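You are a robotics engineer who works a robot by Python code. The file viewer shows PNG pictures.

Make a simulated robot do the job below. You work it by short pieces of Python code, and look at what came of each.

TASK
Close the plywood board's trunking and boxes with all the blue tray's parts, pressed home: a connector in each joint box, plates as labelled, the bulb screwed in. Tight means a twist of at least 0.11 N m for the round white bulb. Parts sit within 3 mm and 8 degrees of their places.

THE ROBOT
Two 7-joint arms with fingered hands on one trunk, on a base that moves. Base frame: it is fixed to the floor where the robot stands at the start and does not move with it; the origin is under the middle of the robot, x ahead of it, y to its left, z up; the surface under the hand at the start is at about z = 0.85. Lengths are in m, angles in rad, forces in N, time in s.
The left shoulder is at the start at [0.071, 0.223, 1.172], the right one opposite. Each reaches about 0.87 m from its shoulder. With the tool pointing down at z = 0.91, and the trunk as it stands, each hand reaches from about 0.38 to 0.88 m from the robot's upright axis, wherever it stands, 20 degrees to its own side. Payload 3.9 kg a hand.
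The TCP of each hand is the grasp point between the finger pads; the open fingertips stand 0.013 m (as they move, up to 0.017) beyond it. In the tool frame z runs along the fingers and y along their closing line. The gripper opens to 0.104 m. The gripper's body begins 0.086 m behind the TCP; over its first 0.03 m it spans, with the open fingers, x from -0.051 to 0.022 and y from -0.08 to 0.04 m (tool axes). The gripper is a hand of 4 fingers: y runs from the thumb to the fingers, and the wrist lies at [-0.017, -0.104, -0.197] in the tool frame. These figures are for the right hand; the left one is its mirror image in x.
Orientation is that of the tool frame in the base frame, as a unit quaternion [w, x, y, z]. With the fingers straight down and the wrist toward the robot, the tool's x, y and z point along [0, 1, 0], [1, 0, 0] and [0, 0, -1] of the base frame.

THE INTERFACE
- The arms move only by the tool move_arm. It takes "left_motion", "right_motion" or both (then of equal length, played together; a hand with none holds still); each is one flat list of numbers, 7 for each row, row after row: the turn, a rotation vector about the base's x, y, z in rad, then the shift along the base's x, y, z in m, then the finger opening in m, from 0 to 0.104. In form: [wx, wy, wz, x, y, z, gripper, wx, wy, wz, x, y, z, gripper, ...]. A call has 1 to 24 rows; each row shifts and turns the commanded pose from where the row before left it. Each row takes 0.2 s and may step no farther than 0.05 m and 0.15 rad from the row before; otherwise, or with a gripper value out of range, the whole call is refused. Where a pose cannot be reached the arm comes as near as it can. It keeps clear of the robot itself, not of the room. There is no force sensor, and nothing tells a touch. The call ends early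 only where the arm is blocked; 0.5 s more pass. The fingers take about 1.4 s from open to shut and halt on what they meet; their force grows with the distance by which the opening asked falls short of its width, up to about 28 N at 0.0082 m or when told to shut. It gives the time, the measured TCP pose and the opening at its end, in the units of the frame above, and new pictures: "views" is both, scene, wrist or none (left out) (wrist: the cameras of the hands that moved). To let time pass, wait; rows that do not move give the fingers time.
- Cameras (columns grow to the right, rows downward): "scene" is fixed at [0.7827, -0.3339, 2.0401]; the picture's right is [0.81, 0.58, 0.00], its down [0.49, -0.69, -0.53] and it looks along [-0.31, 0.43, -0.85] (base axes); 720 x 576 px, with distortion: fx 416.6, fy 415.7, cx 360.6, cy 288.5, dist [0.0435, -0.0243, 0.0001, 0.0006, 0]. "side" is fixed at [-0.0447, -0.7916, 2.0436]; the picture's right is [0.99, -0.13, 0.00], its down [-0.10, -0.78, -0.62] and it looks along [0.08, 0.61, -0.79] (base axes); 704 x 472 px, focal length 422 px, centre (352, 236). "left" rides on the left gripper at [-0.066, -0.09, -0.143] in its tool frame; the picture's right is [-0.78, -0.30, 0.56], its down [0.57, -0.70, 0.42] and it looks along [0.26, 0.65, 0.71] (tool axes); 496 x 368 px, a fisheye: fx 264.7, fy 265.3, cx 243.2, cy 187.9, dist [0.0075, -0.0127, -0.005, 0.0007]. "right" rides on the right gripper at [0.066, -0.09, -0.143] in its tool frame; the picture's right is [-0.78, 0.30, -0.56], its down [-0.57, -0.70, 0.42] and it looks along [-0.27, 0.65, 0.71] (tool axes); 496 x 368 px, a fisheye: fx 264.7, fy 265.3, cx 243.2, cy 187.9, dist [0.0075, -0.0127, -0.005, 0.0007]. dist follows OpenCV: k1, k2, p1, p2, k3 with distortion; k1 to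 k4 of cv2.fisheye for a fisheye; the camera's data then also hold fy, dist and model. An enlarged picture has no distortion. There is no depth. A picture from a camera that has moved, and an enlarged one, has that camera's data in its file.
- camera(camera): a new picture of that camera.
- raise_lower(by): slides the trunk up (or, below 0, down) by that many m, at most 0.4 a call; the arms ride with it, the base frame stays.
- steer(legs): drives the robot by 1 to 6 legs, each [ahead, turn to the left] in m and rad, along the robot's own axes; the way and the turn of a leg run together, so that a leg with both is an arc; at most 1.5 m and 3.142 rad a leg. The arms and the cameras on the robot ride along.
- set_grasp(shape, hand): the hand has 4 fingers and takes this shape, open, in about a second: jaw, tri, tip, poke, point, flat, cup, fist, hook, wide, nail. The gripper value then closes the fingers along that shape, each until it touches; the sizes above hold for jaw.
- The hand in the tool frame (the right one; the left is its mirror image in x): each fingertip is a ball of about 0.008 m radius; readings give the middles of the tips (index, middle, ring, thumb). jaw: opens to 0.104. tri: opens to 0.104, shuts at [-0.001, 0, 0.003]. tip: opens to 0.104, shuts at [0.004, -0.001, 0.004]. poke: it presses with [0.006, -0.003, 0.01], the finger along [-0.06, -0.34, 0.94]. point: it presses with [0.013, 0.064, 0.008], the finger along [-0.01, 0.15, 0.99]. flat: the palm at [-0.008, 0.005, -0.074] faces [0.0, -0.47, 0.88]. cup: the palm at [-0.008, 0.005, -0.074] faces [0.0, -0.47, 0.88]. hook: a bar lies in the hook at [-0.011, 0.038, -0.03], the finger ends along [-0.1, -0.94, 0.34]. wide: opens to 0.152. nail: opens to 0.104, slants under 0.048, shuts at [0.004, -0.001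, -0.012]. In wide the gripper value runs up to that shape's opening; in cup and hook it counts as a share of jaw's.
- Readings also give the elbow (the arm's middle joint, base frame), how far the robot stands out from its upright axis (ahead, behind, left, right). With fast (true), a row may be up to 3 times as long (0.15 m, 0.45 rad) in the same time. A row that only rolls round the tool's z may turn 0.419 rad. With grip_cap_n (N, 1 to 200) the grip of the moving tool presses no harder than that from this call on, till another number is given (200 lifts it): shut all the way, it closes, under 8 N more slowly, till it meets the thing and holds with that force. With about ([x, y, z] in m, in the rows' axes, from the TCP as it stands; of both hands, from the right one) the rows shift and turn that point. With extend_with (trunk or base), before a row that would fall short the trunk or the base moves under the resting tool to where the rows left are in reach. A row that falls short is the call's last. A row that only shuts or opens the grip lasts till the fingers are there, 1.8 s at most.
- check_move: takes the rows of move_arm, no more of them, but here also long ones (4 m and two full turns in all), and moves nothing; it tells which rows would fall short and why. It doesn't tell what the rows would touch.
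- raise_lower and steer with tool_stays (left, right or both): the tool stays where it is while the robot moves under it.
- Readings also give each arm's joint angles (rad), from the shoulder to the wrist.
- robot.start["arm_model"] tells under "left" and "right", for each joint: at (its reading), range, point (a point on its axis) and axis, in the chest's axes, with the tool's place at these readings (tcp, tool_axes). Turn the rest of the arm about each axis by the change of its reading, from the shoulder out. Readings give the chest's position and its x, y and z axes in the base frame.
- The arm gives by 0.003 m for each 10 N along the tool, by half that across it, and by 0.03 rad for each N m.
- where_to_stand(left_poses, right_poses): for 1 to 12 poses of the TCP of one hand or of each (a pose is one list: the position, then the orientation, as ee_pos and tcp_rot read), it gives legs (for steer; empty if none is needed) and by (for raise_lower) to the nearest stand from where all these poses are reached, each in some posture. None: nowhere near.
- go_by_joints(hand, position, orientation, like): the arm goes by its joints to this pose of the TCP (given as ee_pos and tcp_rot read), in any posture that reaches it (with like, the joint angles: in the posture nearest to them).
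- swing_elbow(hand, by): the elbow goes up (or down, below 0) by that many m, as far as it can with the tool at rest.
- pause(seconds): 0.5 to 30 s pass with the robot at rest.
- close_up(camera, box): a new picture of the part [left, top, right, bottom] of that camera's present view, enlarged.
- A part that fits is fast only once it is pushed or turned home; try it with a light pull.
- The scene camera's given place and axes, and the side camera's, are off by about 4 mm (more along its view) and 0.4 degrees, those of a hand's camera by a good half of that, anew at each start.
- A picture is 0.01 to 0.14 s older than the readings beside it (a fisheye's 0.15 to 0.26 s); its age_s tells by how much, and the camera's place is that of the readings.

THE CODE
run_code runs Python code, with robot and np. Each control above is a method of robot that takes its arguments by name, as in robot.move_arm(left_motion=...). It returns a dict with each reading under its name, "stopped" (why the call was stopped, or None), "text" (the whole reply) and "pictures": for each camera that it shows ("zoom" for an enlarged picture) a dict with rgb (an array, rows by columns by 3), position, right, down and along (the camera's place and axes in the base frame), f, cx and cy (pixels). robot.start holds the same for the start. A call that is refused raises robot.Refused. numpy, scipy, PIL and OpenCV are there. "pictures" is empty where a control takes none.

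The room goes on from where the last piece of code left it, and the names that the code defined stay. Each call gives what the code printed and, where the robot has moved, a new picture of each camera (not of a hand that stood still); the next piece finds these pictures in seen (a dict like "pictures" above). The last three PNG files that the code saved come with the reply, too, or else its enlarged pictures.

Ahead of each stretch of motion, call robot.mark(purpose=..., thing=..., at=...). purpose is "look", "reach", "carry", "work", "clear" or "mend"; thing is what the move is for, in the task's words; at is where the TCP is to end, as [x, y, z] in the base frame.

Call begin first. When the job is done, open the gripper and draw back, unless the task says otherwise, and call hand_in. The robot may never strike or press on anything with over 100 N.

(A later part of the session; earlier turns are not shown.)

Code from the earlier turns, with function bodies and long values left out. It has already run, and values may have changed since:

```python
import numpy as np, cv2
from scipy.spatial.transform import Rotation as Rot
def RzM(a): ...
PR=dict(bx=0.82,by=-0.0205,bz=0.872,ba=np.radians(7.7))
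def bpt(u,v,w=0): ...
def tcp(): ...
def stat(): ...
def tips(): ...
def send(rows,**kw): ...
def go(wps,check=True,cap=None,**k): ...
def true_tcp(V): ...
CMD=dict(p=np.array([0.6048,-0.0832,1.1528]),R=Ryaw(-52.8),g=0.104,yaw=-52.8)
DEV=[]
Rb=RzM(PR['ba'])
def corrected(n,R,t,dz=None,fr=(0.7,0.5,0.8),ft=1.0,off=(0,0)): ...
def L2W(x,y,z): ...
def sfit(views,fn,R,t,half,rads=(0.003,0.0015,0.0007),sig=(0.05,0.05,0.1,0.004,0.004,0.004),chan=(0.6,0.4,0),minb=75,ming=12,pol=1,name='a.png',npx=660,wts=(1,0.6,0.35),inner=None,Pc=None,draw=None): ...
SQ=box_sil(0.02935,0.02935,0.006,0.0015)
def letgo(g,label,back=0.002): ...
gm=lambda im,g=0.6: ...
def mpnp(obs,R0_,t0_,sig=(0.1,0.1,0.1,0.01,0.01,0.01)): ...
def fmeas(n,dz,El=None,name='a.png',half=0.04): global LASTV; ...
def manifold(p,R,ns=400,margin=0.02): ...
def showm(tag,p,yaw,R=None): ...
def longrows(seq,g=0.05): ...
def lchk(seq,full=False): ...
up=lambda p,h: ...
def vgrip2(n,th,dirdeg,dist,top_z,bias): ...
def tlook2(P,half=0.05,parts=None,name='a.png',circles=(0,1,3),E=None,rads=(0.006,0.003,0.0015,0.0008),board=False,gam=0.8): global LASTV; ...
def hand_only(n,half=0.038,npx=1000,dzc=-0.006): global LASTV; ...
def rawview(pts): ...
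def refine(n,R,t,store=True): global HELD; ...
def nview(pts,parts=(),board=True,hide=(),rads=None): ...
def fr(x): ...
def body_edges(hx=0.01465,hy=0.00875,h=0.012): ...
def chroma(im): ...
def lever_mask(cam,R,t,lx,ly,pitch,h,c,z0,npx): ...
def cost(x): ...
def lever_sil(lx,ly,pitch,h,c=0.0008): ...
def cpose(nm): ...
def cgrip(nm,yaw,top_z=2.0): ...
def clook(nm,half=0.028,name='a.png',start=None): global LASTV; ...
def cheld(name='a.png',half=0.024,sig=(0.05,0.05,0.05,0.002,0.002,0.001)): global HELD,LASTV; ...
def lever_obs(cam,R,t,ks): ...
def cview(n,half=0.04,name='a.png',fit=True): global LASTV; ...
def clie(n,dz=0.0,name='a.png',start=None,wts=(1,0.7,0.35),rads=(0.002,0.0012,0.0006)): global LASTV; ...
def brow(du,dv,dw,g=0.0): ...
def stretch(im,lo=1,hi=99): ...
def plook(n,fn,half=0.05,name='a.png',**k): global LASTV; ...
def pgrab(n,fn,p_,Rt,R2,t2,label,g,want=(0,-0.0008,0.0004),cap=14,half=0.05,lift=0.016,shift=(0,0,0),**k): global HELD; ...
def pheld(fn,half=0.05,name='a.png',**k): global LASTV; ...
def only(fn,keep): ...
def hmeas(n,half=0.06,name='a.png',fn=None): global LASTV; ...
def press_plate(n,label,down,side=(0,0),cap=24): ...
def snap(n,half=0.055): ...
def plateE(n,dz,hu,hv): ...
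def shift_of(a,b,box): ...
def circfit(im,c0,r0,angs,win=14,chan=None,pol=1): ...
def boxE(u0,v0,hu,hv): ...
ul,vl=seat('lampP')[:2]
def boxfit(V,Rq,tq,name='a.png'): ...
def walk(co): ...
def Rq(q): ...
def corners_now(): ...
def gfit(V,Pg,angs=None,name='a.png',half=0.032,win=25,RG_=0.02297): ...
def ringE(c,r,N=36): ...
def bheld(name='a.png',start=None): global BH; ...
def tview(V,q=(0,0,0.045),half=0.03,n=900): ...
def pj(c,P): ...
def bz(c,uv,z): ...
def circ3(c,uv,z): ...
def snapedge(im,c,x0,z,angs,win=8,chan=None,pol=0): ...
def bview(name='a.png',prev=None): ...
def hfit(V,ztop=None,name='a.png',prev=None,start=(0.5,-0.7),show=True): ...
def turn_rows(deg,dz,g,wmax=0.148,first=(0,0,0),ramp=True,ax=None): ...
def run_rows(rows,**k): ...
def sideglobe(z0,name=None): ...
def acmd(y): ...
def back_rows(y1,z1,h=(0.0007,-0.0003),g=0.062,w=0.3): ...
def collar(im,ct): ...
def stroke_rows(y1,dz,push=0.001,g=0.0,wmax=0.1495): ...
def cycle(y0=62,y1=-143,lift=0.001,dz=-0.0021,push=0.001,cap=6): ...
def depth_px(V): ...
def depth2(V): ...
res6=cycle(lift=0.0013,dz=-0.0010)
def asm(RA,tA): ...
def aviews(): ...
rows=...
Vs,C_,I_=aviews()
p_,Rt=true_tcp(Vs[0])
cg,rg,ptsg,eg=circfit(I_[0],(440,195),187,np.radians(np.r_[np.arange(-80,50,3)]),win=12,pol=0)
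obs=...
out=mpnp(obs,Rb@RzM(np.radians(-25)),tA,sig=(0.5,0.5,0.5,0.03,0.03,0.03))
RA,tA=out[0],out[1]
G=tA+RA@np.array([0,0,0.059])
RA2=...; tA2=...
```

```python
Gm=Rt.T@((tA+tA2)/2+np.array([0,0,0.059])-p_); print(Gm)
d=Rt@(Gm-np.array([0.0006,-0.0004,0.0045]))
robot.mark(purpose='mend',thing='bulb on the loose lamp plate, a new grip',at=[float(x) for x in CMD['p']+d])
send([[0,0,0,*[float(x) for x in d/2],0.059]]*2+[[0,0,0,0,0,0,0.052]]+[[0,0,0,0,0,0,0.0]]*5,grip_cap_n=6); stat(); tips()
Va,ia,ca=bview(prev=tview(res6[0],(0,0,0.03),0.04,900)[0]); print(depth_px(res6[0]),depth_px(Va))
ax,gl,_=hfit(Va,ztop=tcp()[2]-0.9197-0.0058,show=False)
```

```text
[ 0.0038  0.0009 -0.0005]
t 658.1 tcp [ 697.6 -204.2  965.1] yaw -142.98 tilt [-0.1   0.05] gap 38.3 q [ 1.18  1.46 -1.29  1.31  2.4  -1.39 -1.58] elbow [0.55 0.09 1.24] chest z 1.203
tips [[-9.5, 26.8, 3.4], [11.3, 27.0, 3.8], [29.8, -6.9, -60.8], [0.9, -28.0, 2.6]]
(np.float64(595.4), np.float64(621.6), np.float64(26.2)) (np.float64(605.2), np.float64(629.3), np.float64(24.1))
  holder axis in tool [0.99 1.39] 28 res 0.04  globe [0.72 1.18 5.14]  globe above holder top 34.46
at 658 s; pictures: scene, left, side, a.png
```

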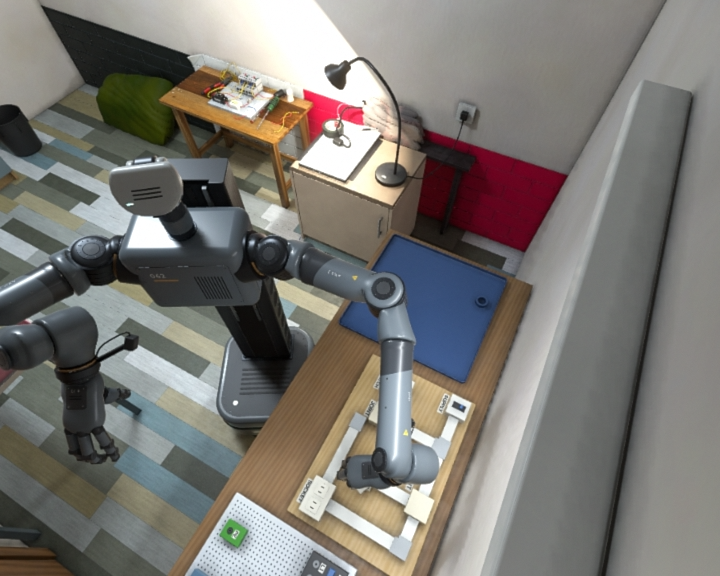

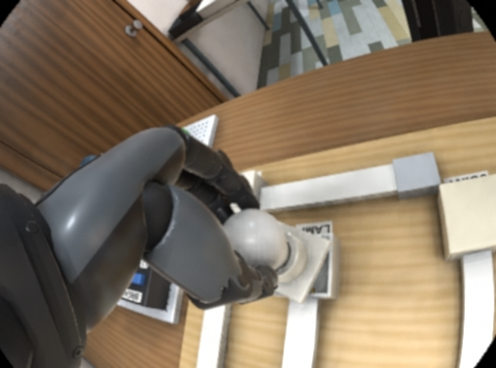

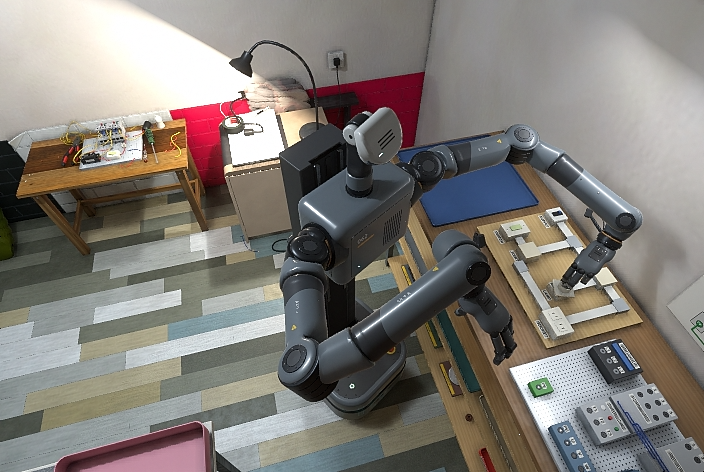

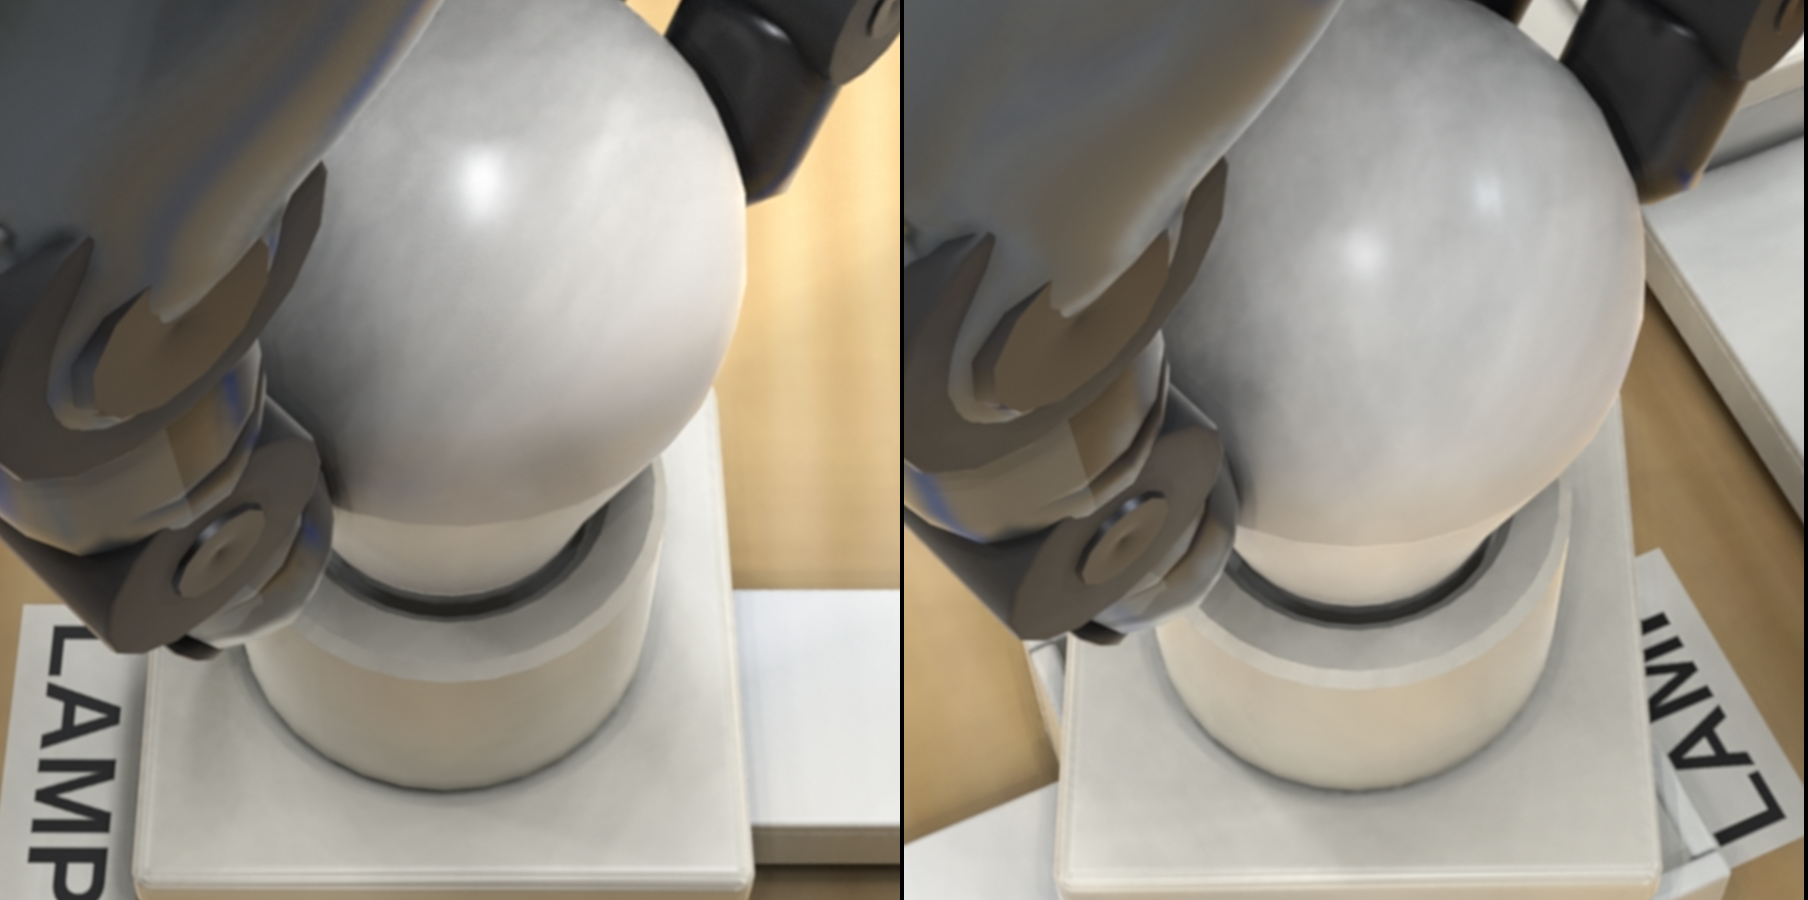

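```python
robot.mark(purpose='mend',thing='lamp plate with the bulb, back over its box',at=[0.6995,-0.1953,0.968])
rows=[[0,0,0,0,0,0.0018,0.0]]*2
s=Rb@np.array([0.0012,0.0082,0])
for i in range(4): rows.append([0,0,float(np.radians(6.0)),float(s[0]/4),float(s[1]/4),0,0.0])
rows+=[[0,0,0,0,0,0,0.0]]*4
run_rows(rows,grip_cap_n=10); tips()
Vs,C_,I_=aviews()
```

```text
t 660.2 tcp [ 697.6 -193.8  970.6] yaw -118.82 tilt [-0.03 -0.11] gap 36.3 q [ 1.14  1.65 -1.3   1.56  2.4  -1.07 -1.22] elbow [0.54 0.14 1.27] chest z 1.203
   dev [-2.7  4.6  0. ] cmd yaw -119.00 CMD.yaw -118.99999999999994
tips [[-9.5, 26.8, 3.4], [11.1, 25.5, 3.6], [29.6, -4.6, -64.2], [0.2, -27.9, 3.4]]
L230 100 med 0.052 d [-1.17  2.38 -6.26  3.51  0.   -2.16]
L230 seen-cmd [-1.71  3.73 -0.39] rot [3.1 4.4 4.1]
at 660 s; pictures: scene, left, side, a.png, b.png
```

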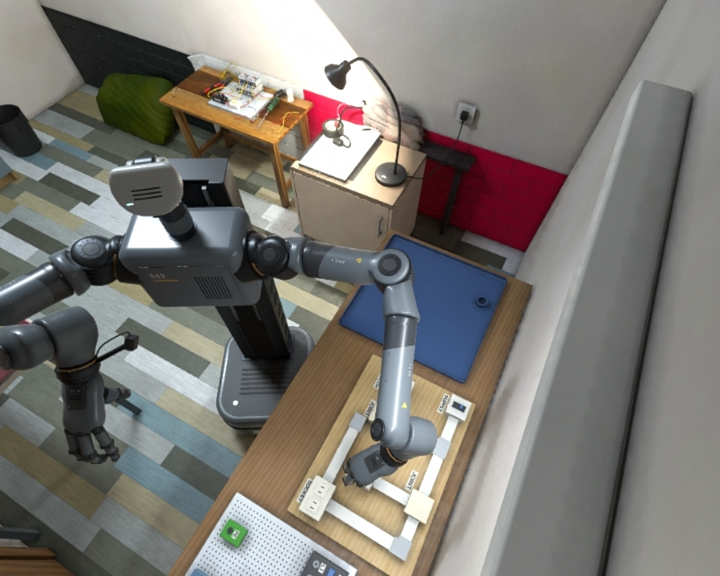

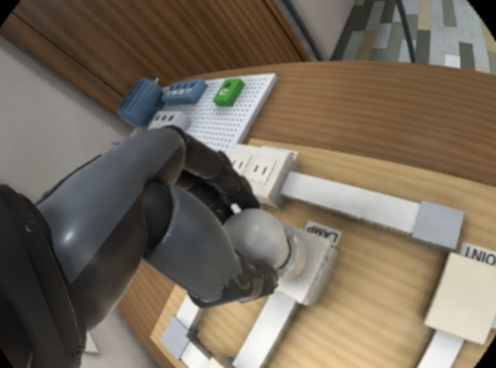

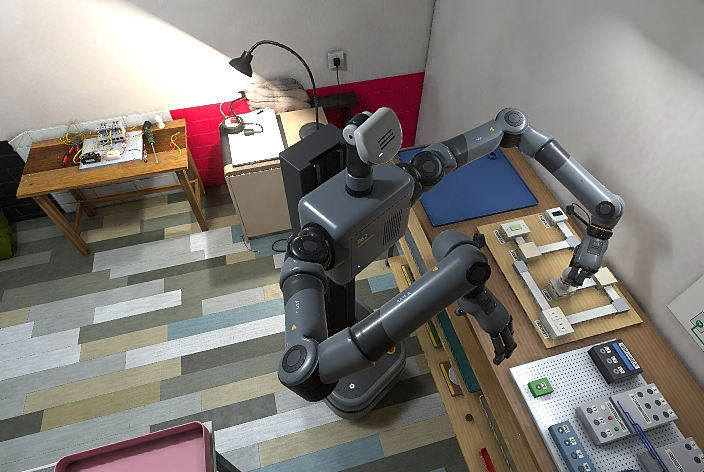

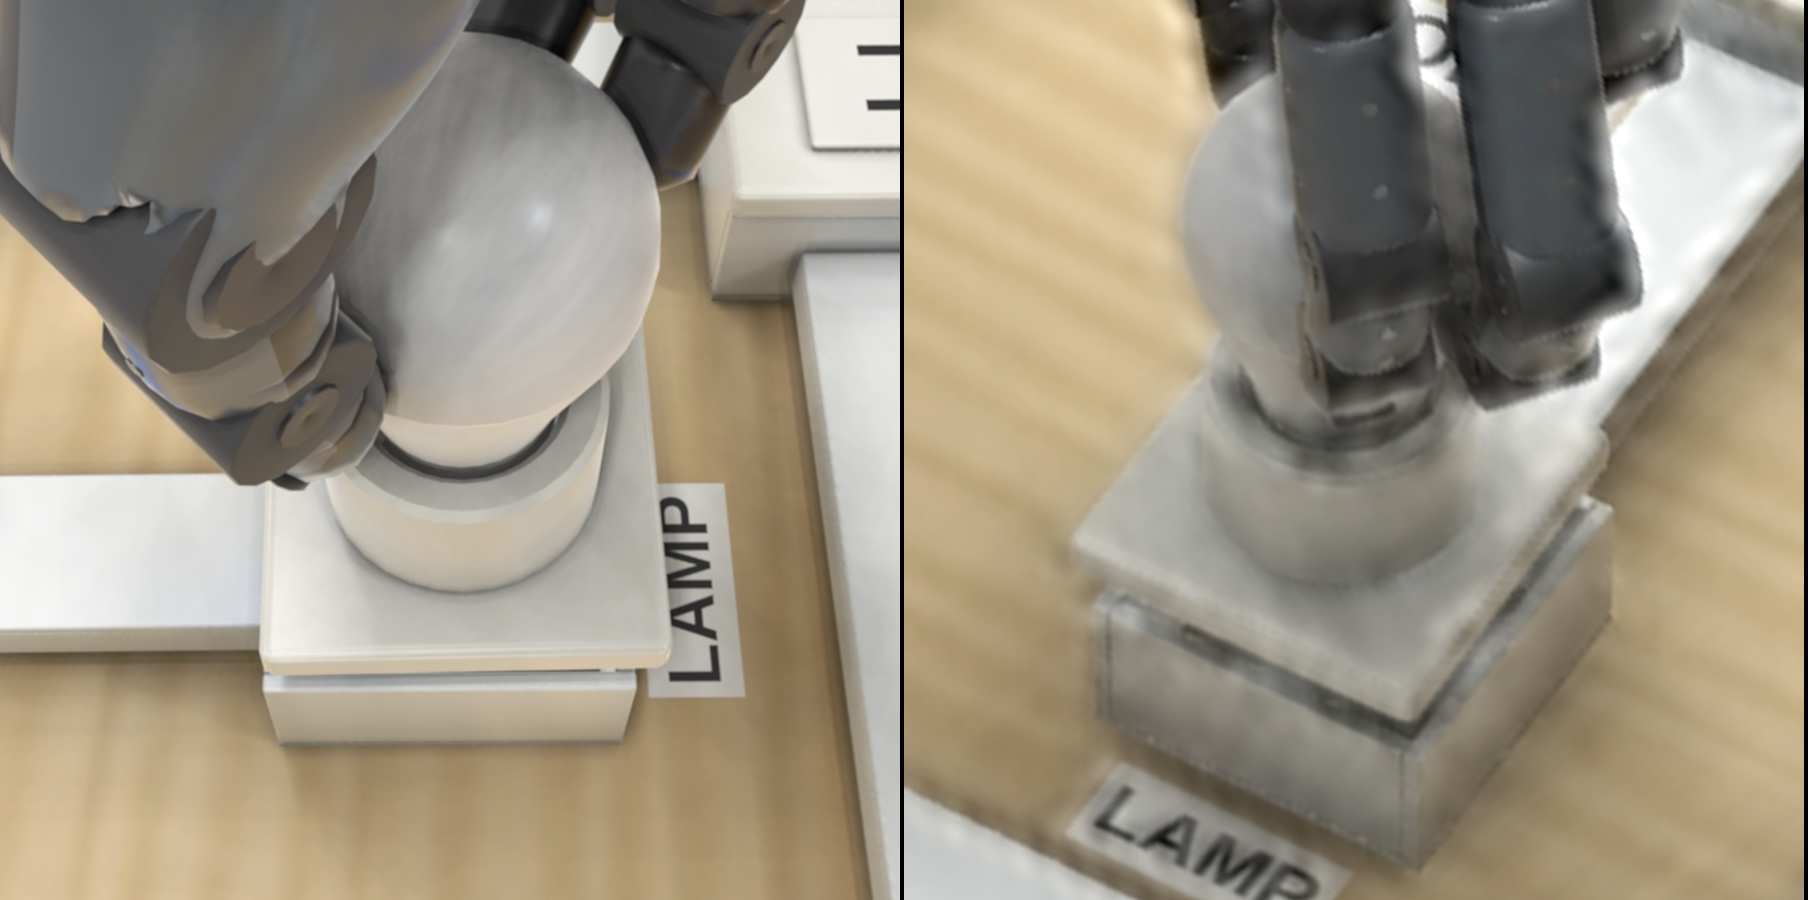

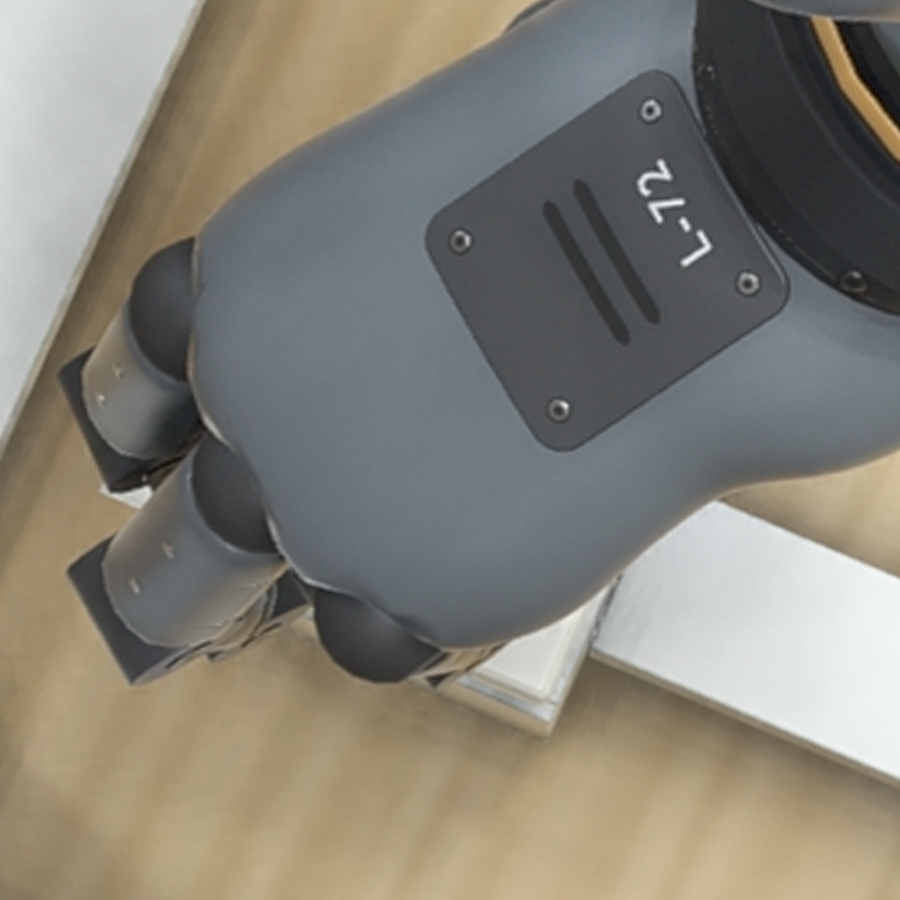

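```python
p_,Rt=true_tcp(Vs[0])
cg,rg,ptsg,eg=circfit(I_[0],(463,230),198,np.radians(np.r_[np.arange(-85,50,3)]),win=12,pol=0); print(cg,rg,eg)
obs=[(C_[0],1,[((28.6,28.6,-0.5),(265,656)),((-28.6,28.6,-0.5),(666,649)),((0,0,58.3),tuple(cg))]),
     (C_[2],0.6,[((-28.6,28.6,-0.5),(173,538)),((-28.6,-28.6,-0.5),(507,690)),((28.6,-28.6,-0.5),(698,434))]),
     (C_[1],0.8,[((28.6,-28.6,-0.5),(548,700))])]
out=mpnp(obs,Rb,bpt(ul,vl,0.042),sig=(0.5,0.5,0.5,0.03,0.03,0.03)); RA,tA=out[0],out[1]; asm(RA,tA)
RA2,tA2=sfit(Vs,SQ,RA,tA,0.055,rads=(0.0012,0.001,0.0007),sig=(0.01,0.01,0.02,0.001,0.001,0.001),name='c.png',wts=(1,0.6,0.35),pol=0,inner=lambda c:c.min()>75); asm(RA2,tA2)
# the box in the hand view, by its own corners
ob2=[(C_[0],1,[((27.9,27.9,25.8),(262,689)),((-27.9,27.9,25.8),(637,686)),((27.9,27.9,0),(279,746)),((-27.9,27.9,0),(622,742))])]
o2=mpnp(ob2,Rb,bpt(ul,vl,0),sig=(0.003,0.003,0.003,0.004,0.004,0.001))
```

```text
[458.7474 233.1341] 202.47891003570857 0.4671938780616216
 res mm*w [-0.18, 0.73, 1.37, 0.01, 0.01, 0.01, -0.49, -0.2, 0.39, 0.19, 0.81, -0.2, -0.19, 0.27] 
 moved [0.18 1.01 1.13] [-2.08  0.42  2.6 ] sd [0.39 0.25 0.33] [0.24 0.23 0.42]
plate centre off seat (uvw) [-2.   0.7 12.8] axis (uvw) [ 0.017 -0.005  1.   ] tilt 1.0 yaw to box 1.1
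  A skirt corner [21.8 25.7  5.5] plate underside corner [26.3 30.3 12.4]
  B skirt corner [-27.2  24.8   6.3] plate underside corner [-31.7  29.1  13.4]
  C skirt corner [-26.2 -24.2   6. ] plate underside corner [-30.5 -28.8  13.1]
  D skirt corner [ 22.7 -23.2   5.2] plate underside corner [ 27.5 -27.7  12.1]
 sfit [[(0, 1, -0.24), (1, 42, 0.0), (2, 42, 0.0)], [(0, 11, -0.2), (3, 12, -0.25)], [(0, 6, 0.13), (1, 28, -0.15), (2, 26, 0.35), (3, 41, 0.2)]] 
   moved deg [-0.49 -0.65 -0.27] mm [ 0.84 -0.11 -0.33] sd [0.31 0.25 0.09] [0.04 0.04 0.1 ]
plate centre off seat (uvw) [-1.2  0.5 12.4] axis (uvw) [0.007 0.005 1.   ] tilt 0.5 yaw to box 0.9
  A skirt corner [22.9 25.3  5.1] plate underside corner [27.3 29.9 12.1]
  B skirt corner [-26.1  24.5   5.5] plate underside corner [-30.7  29.   12.5]
  C skirt corner [-25.4 -24.5   5.7] plate underside corner [-29.8 -29.   12.8]
  D skirt corner [ 23.6 -23.7   5.4] plate underside corner [ 28.2 -28.1  12.4]
 res mm*w [0.04, 0.07, 0.05, 0.14, 0.01, -0.29, -0.14, -0.04] 
 moved [0.11 0.11 0.09] [0.16 0.05 1.22] sd [0.2  0.19 0.16] [0.13 0.26 0.69]
at 660 s; pictures: c.png
```

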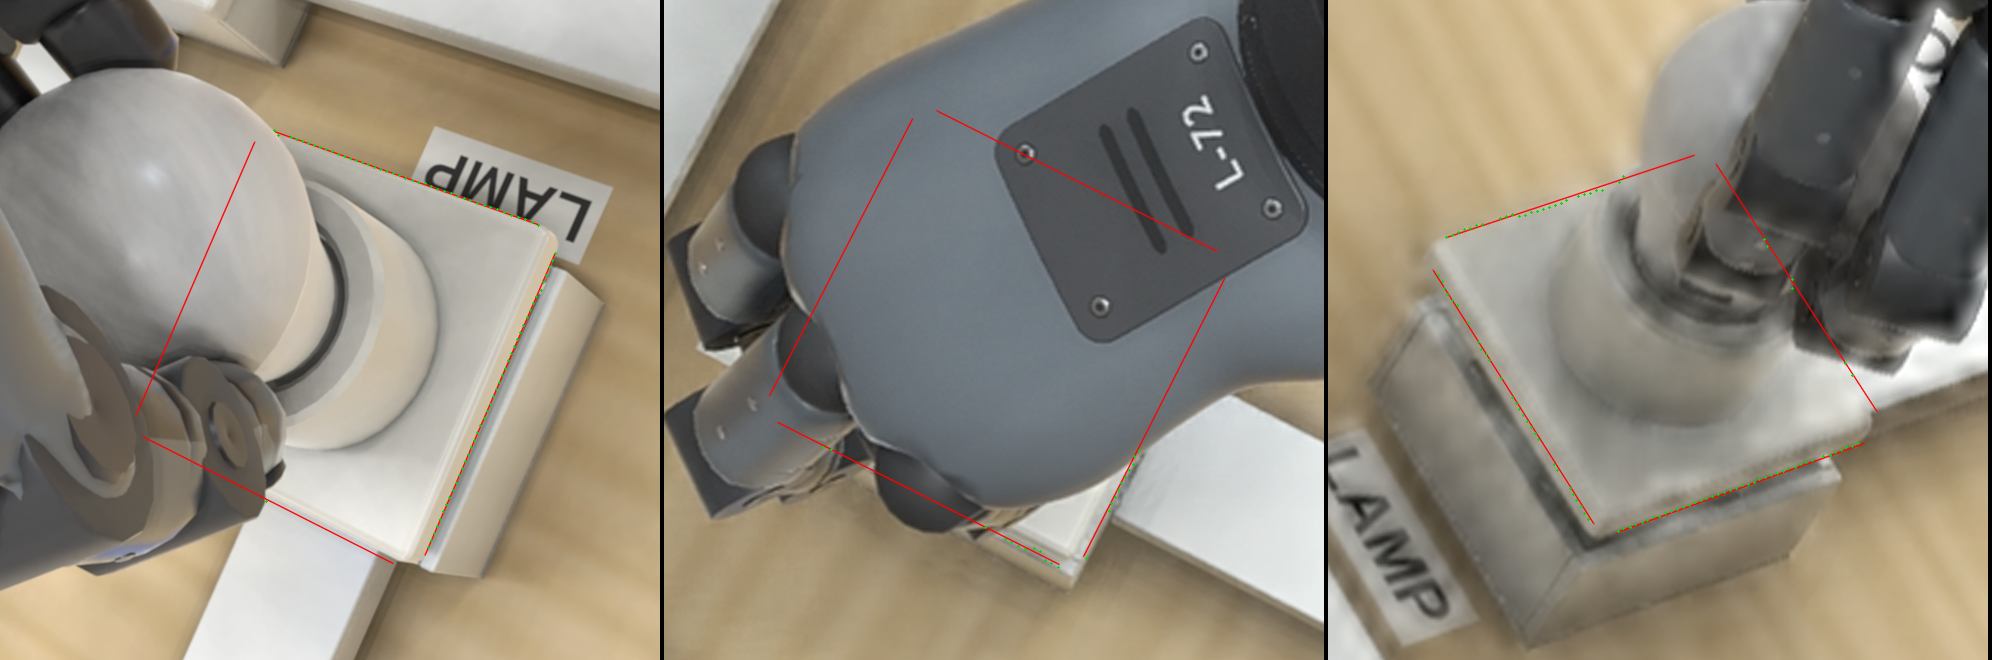

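```python
Rm=Rot.from_matrix([RA,RA2]).mean().as_matrix(); tm=bpt(ul,vl,0.03184)+Rb@np.array([-0.0019,0.0006,0.0125])
p1,R1=corrected('lampP',Rm,tm,0.0079,fr=(0.5,0.5,0.95))
pm=CMD['p']+(p1-CMD['p'])*np.array([1,1,0.5])
go([(pm,R1,0.0,0.003,CMD['yaw']),(p1,R1,0.0,0.003,CMD['yaw'])],rest=4,blend=False)
Vs,C_,I_=aviews()
Rm2=Rb.copy(); tm2=bpt(ul,vl,0.03184+0.008)
RA2,tA2=sfit(Vs,SQ,Rm2,tm2,0.055,rads=(0.0012,0.001,0.0007),sig=(0.01,0.01,0.02,0.001,0.001,0.001),name='c.png',wts=(1,0.6,0.35),pol=0,inner=lambda c:c.min()>75); asm(RA2,tA2)
```

```text
t 661.5 tcp [ 699.5 -195.1  965.8] yaw -119.80 tilt [-0.03 -0.11] gap 36.3 q [ 1.16  1.63 -1.34  1.54  2.41 -1.06 -1.26] elbow [0.54 0.14 1.27] chest z 1.206
   read-cmd [-2.3  3.7 -0.2] dyaw 0.15
L231 86 med 0.048 d [-0.87  1.26 -6.22  4.4  -0.82 -1.65]
L231 seen-cmd [-2.86  3.72 -0.92] rot [2.1 4.2 4.4]
 sfit [[(0, 14, 0.31), (1, 42, 0.02), (2, 43, 0.01)], [(0, 12, -0.22), (2, 1, -0.09), (3, 1, 0.07)], [(0, 11, 0.3), (1, 4, -0.48), (2, 27, -0.05), (3, 43, 0.08)]] 
   moved deg [ 0.04  0.01 -0.09] mm [-0.48 -0.37 -1.37] sd [0.31 0.26 0.09] [0.04 0.04 0.1 ]
plate centre off seat (uvw) [-0.5 -0.3  6.6] axis (uvw) [ 0.    -0.001  1.   ] tilt 0.0 yaw to box -0.1
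  A skirt corner [24.  24.2 -0.4] plate underside corner [28.5 28.7  6.6]
  B skirt corner [-25.   24.2  -0.4] plate underside corner [-29.5  28.7   6.7]
  C skirt corner [-25.1 -24.8  -0.4] plate underside corner [-29.6 -29.3   6.6]
  D skirt corner [ 23.9 -24.8  -0.4] plate underside corner [ 28.4 -29.3   6.6]
at 662 s; pictures: scene, left, side, a.png, b.png, c.png
```

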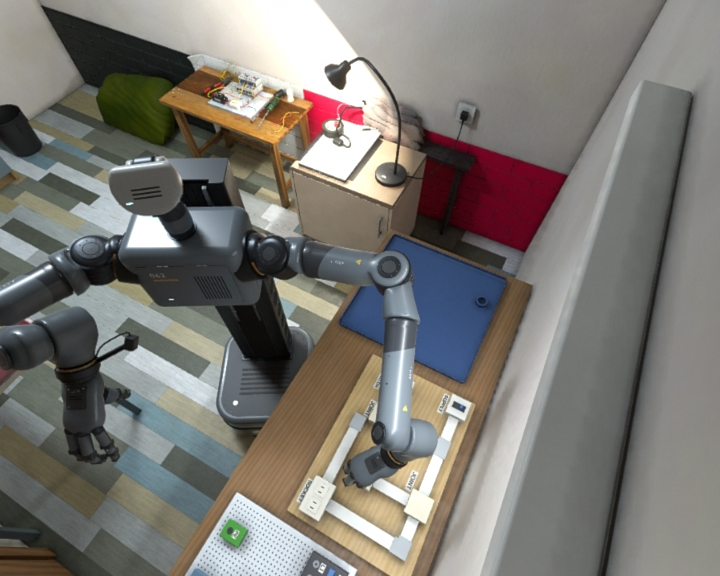

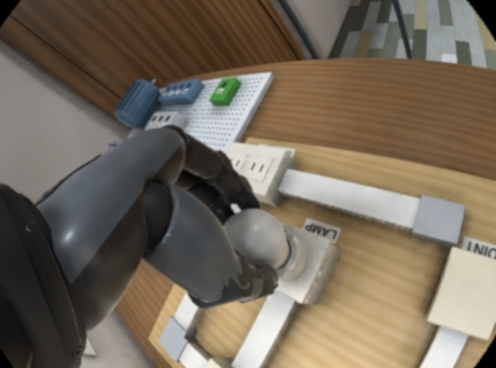

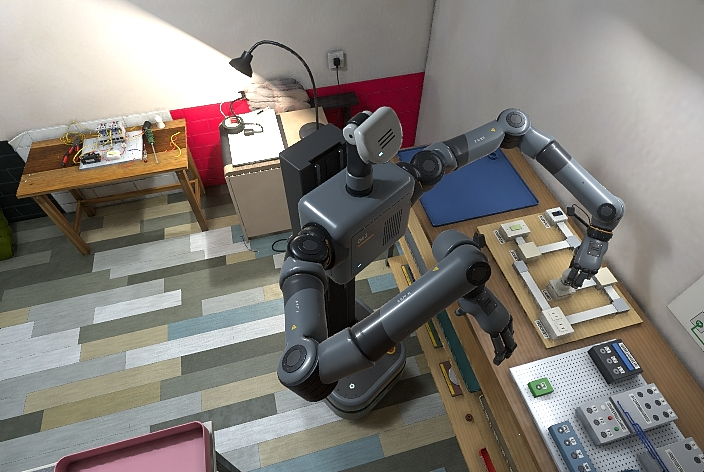

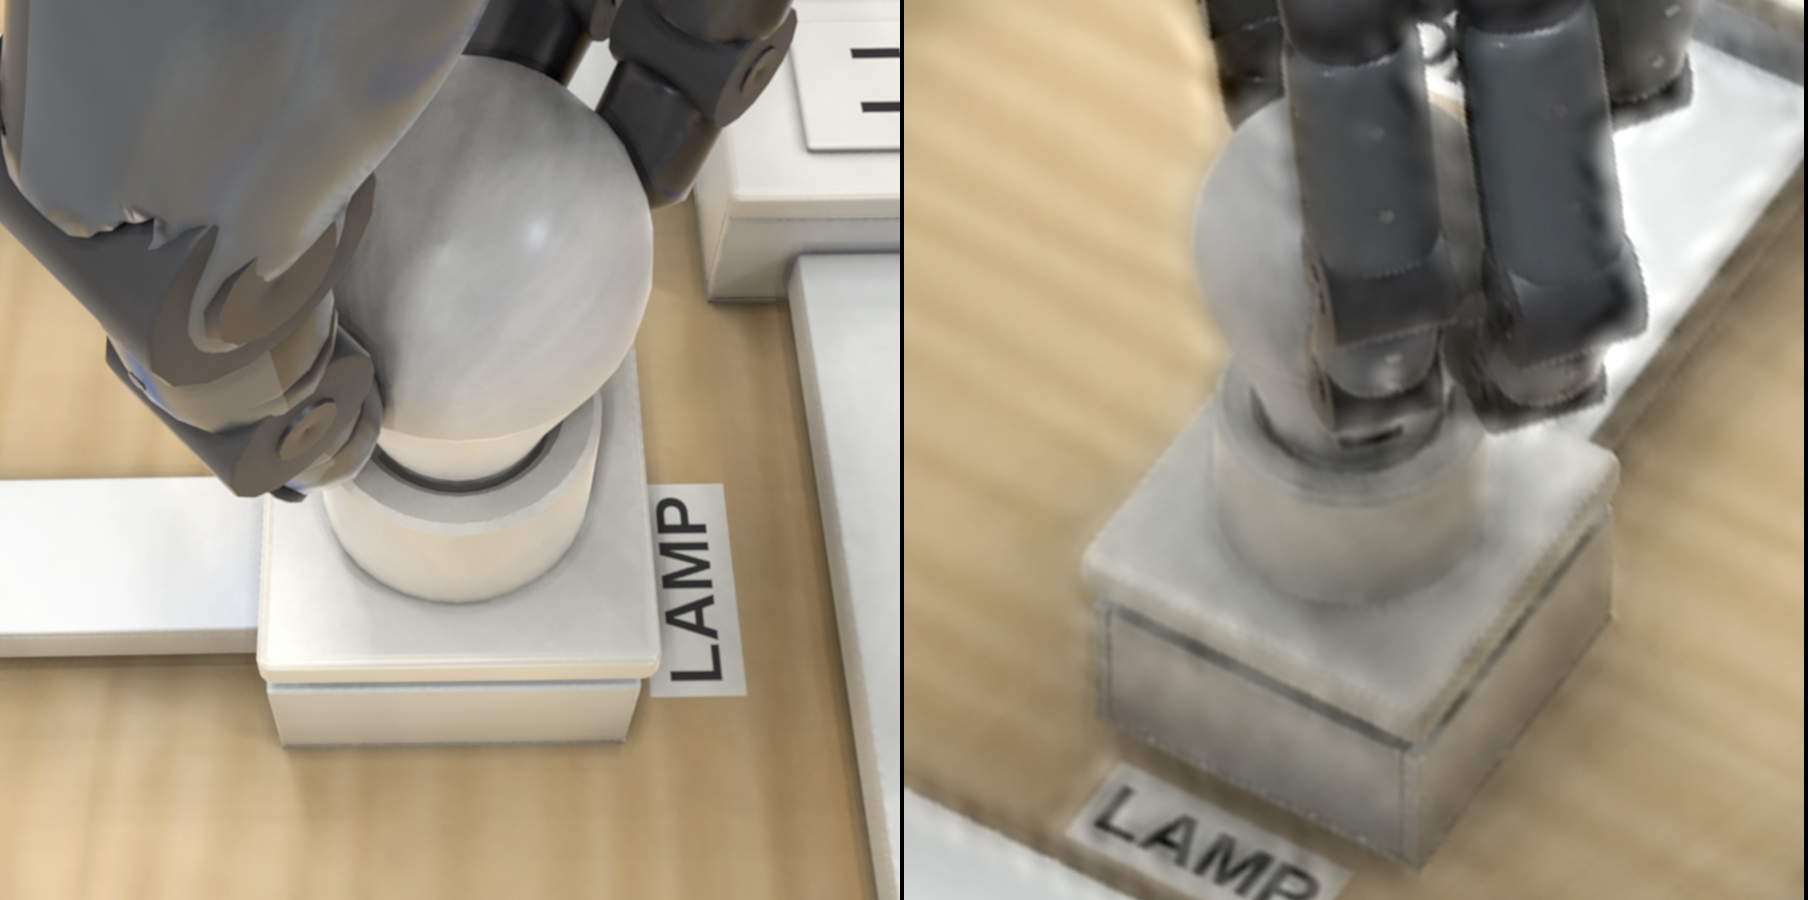

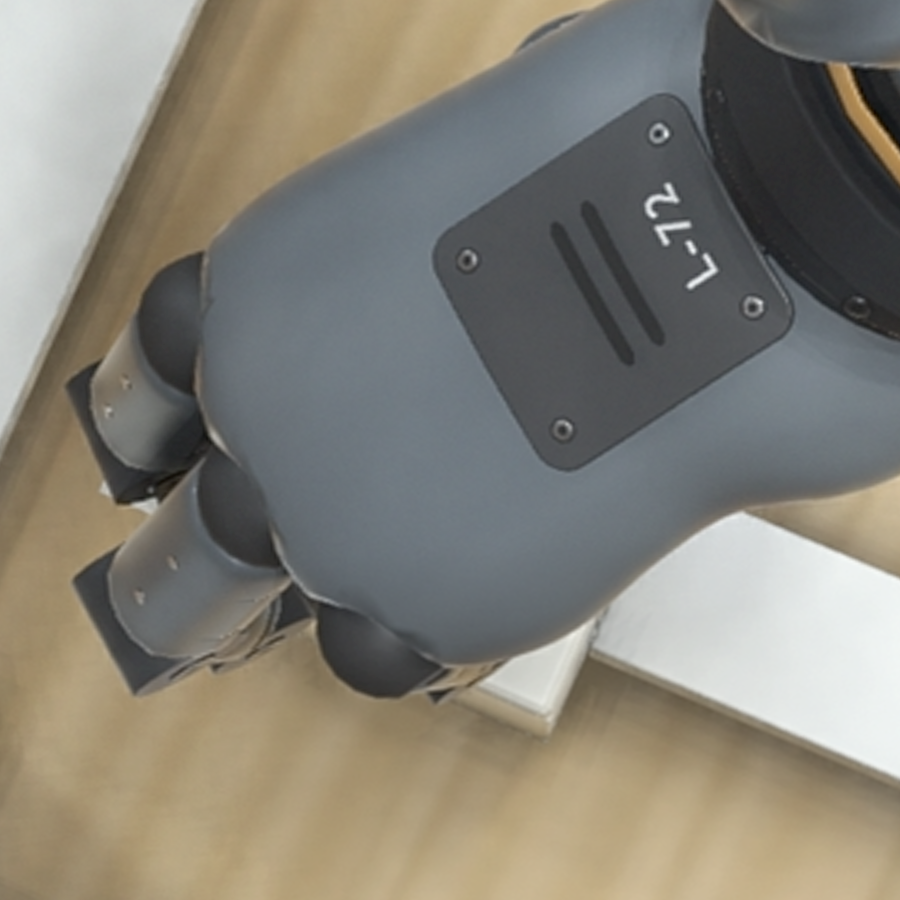

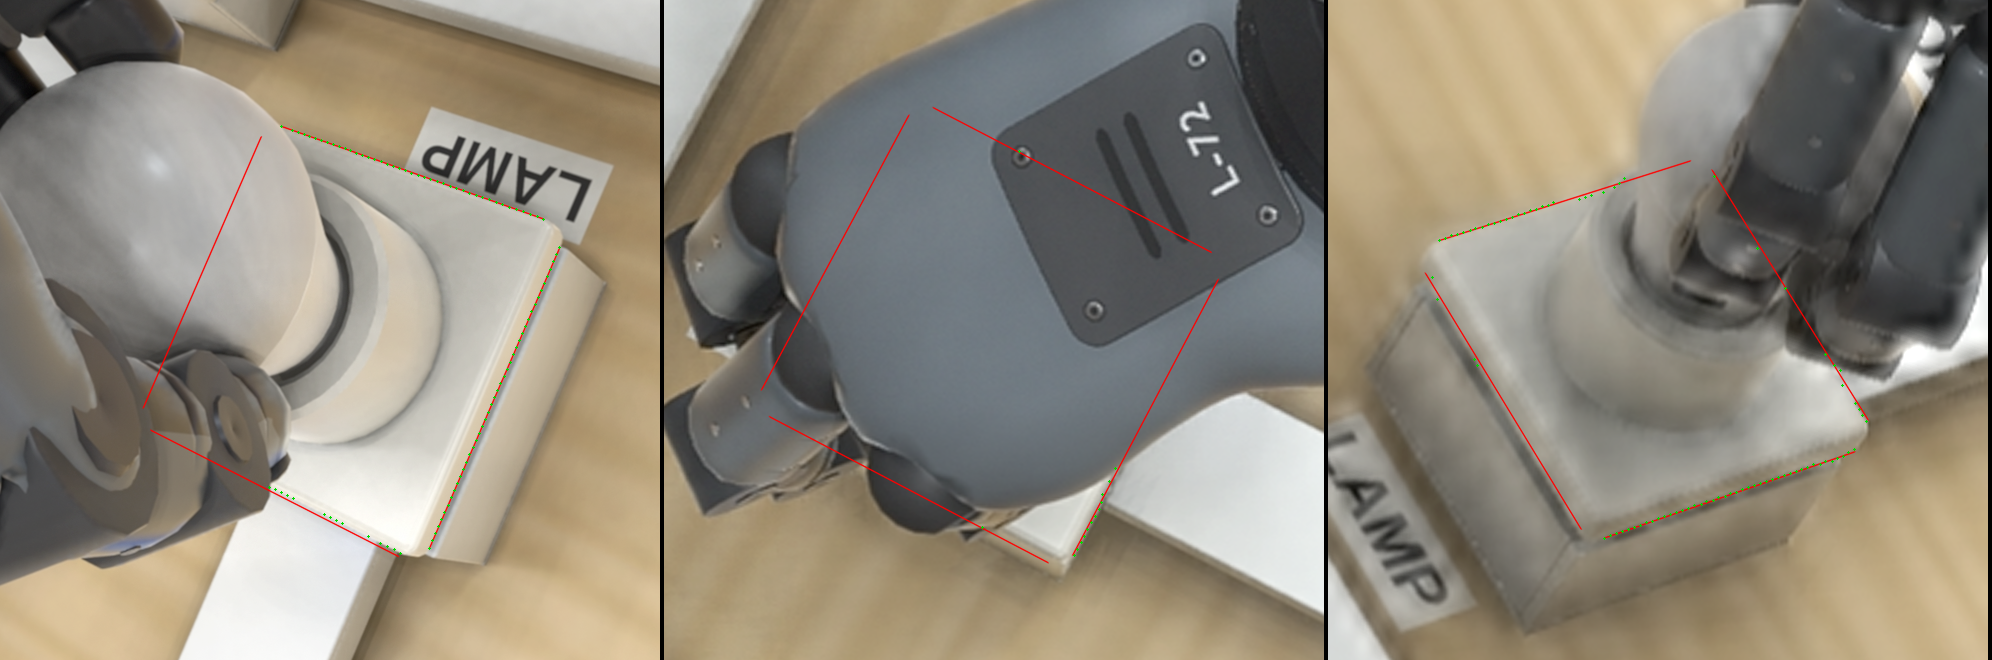

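```python
r0=tcp().copy()
send([brow(0.6,0.2,0),brow(0,0,-1.4),brow(0,0,-1.4)]+[brow(0,0,0)]*4); stat(); print('moved (uvw)',np.round(Rb.T@(tcp()-r0)*1000,2),'dev',np.round(DEV[-1]*1000,1))
Vs,C_,I_=aviews()
RA2,tA2=sfit(Vs,SQ,Rb,bpt(ul,vl,0.03184+0.0042),0.055,rads=(0.0012,0.001,0.0007),sig=(0.01,0.01,0.02,0.001,0.001,0.001),name='b.png',wts=(1,0.6,0.35),pol=0,inner=lambda c:c.min()>75); asm(RA2,tA2)
```

```text
t 663.0 tcp [ 701.3 -194.4  963.3] yaw -119.80 tilt [-0.03 -0.11] gap 36.3 q [ 1.16  1.63 -1.34  1.54  2.41 -1.06 -1.26] elbow [0.54 0.13 1.27] chest z 1.206
moved (uvw) [ 1.88  0.45 -2.5 ] dev [-1.1  4.2  0.1]
L232 63 med 0.066 d [-4.26  4.04 -3.18  2.72  1.12 -1.77]
L232 seen-cmd [-0.32  3.35 -0.7 ] rot [5.9 0.8 3. ]
 sfit [[(0, 9, -0.0), (1, 20, 0.11), (2, 43, 0.02)], [(0, 13, 0.4), (3, 12, -0.07)], [(0, 10, -0.04), (1, 30, -0.3), (2, 29, -0.27), (3, 9, 0.45)]] 
   moved deg [ 1.13  0.14 -0.52] mm [ 0.55 -0.85 -1.38] sd [0.31 0.26 0.12] [0.05 0.05 0.12]
plate centre off seat (uvw) [ 0.4 -0.9  2.8] axis (uvw) [-0.   -0.02  1.  ] tilt 1.1 yaw to box -0.5
  A skirt corner [25.1 23.6 -3.7] plate underside corner [29.7 27.9  3.4]
  B skirt corner [-23.8  24.1  -3.7] plate underside corner [-28.3  28.5   3.4]
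  C skirt corner [-24.3 -24.9  -4.7] plate underside corner [-28.8 -29.5   2.2]
  D skirt corner [ 24.7 -25.4  -4.7] plate underside corner [ 29.2 -30.1   2.2]
at 663 s; pictures: scene, left, side, a.png, b.png
```

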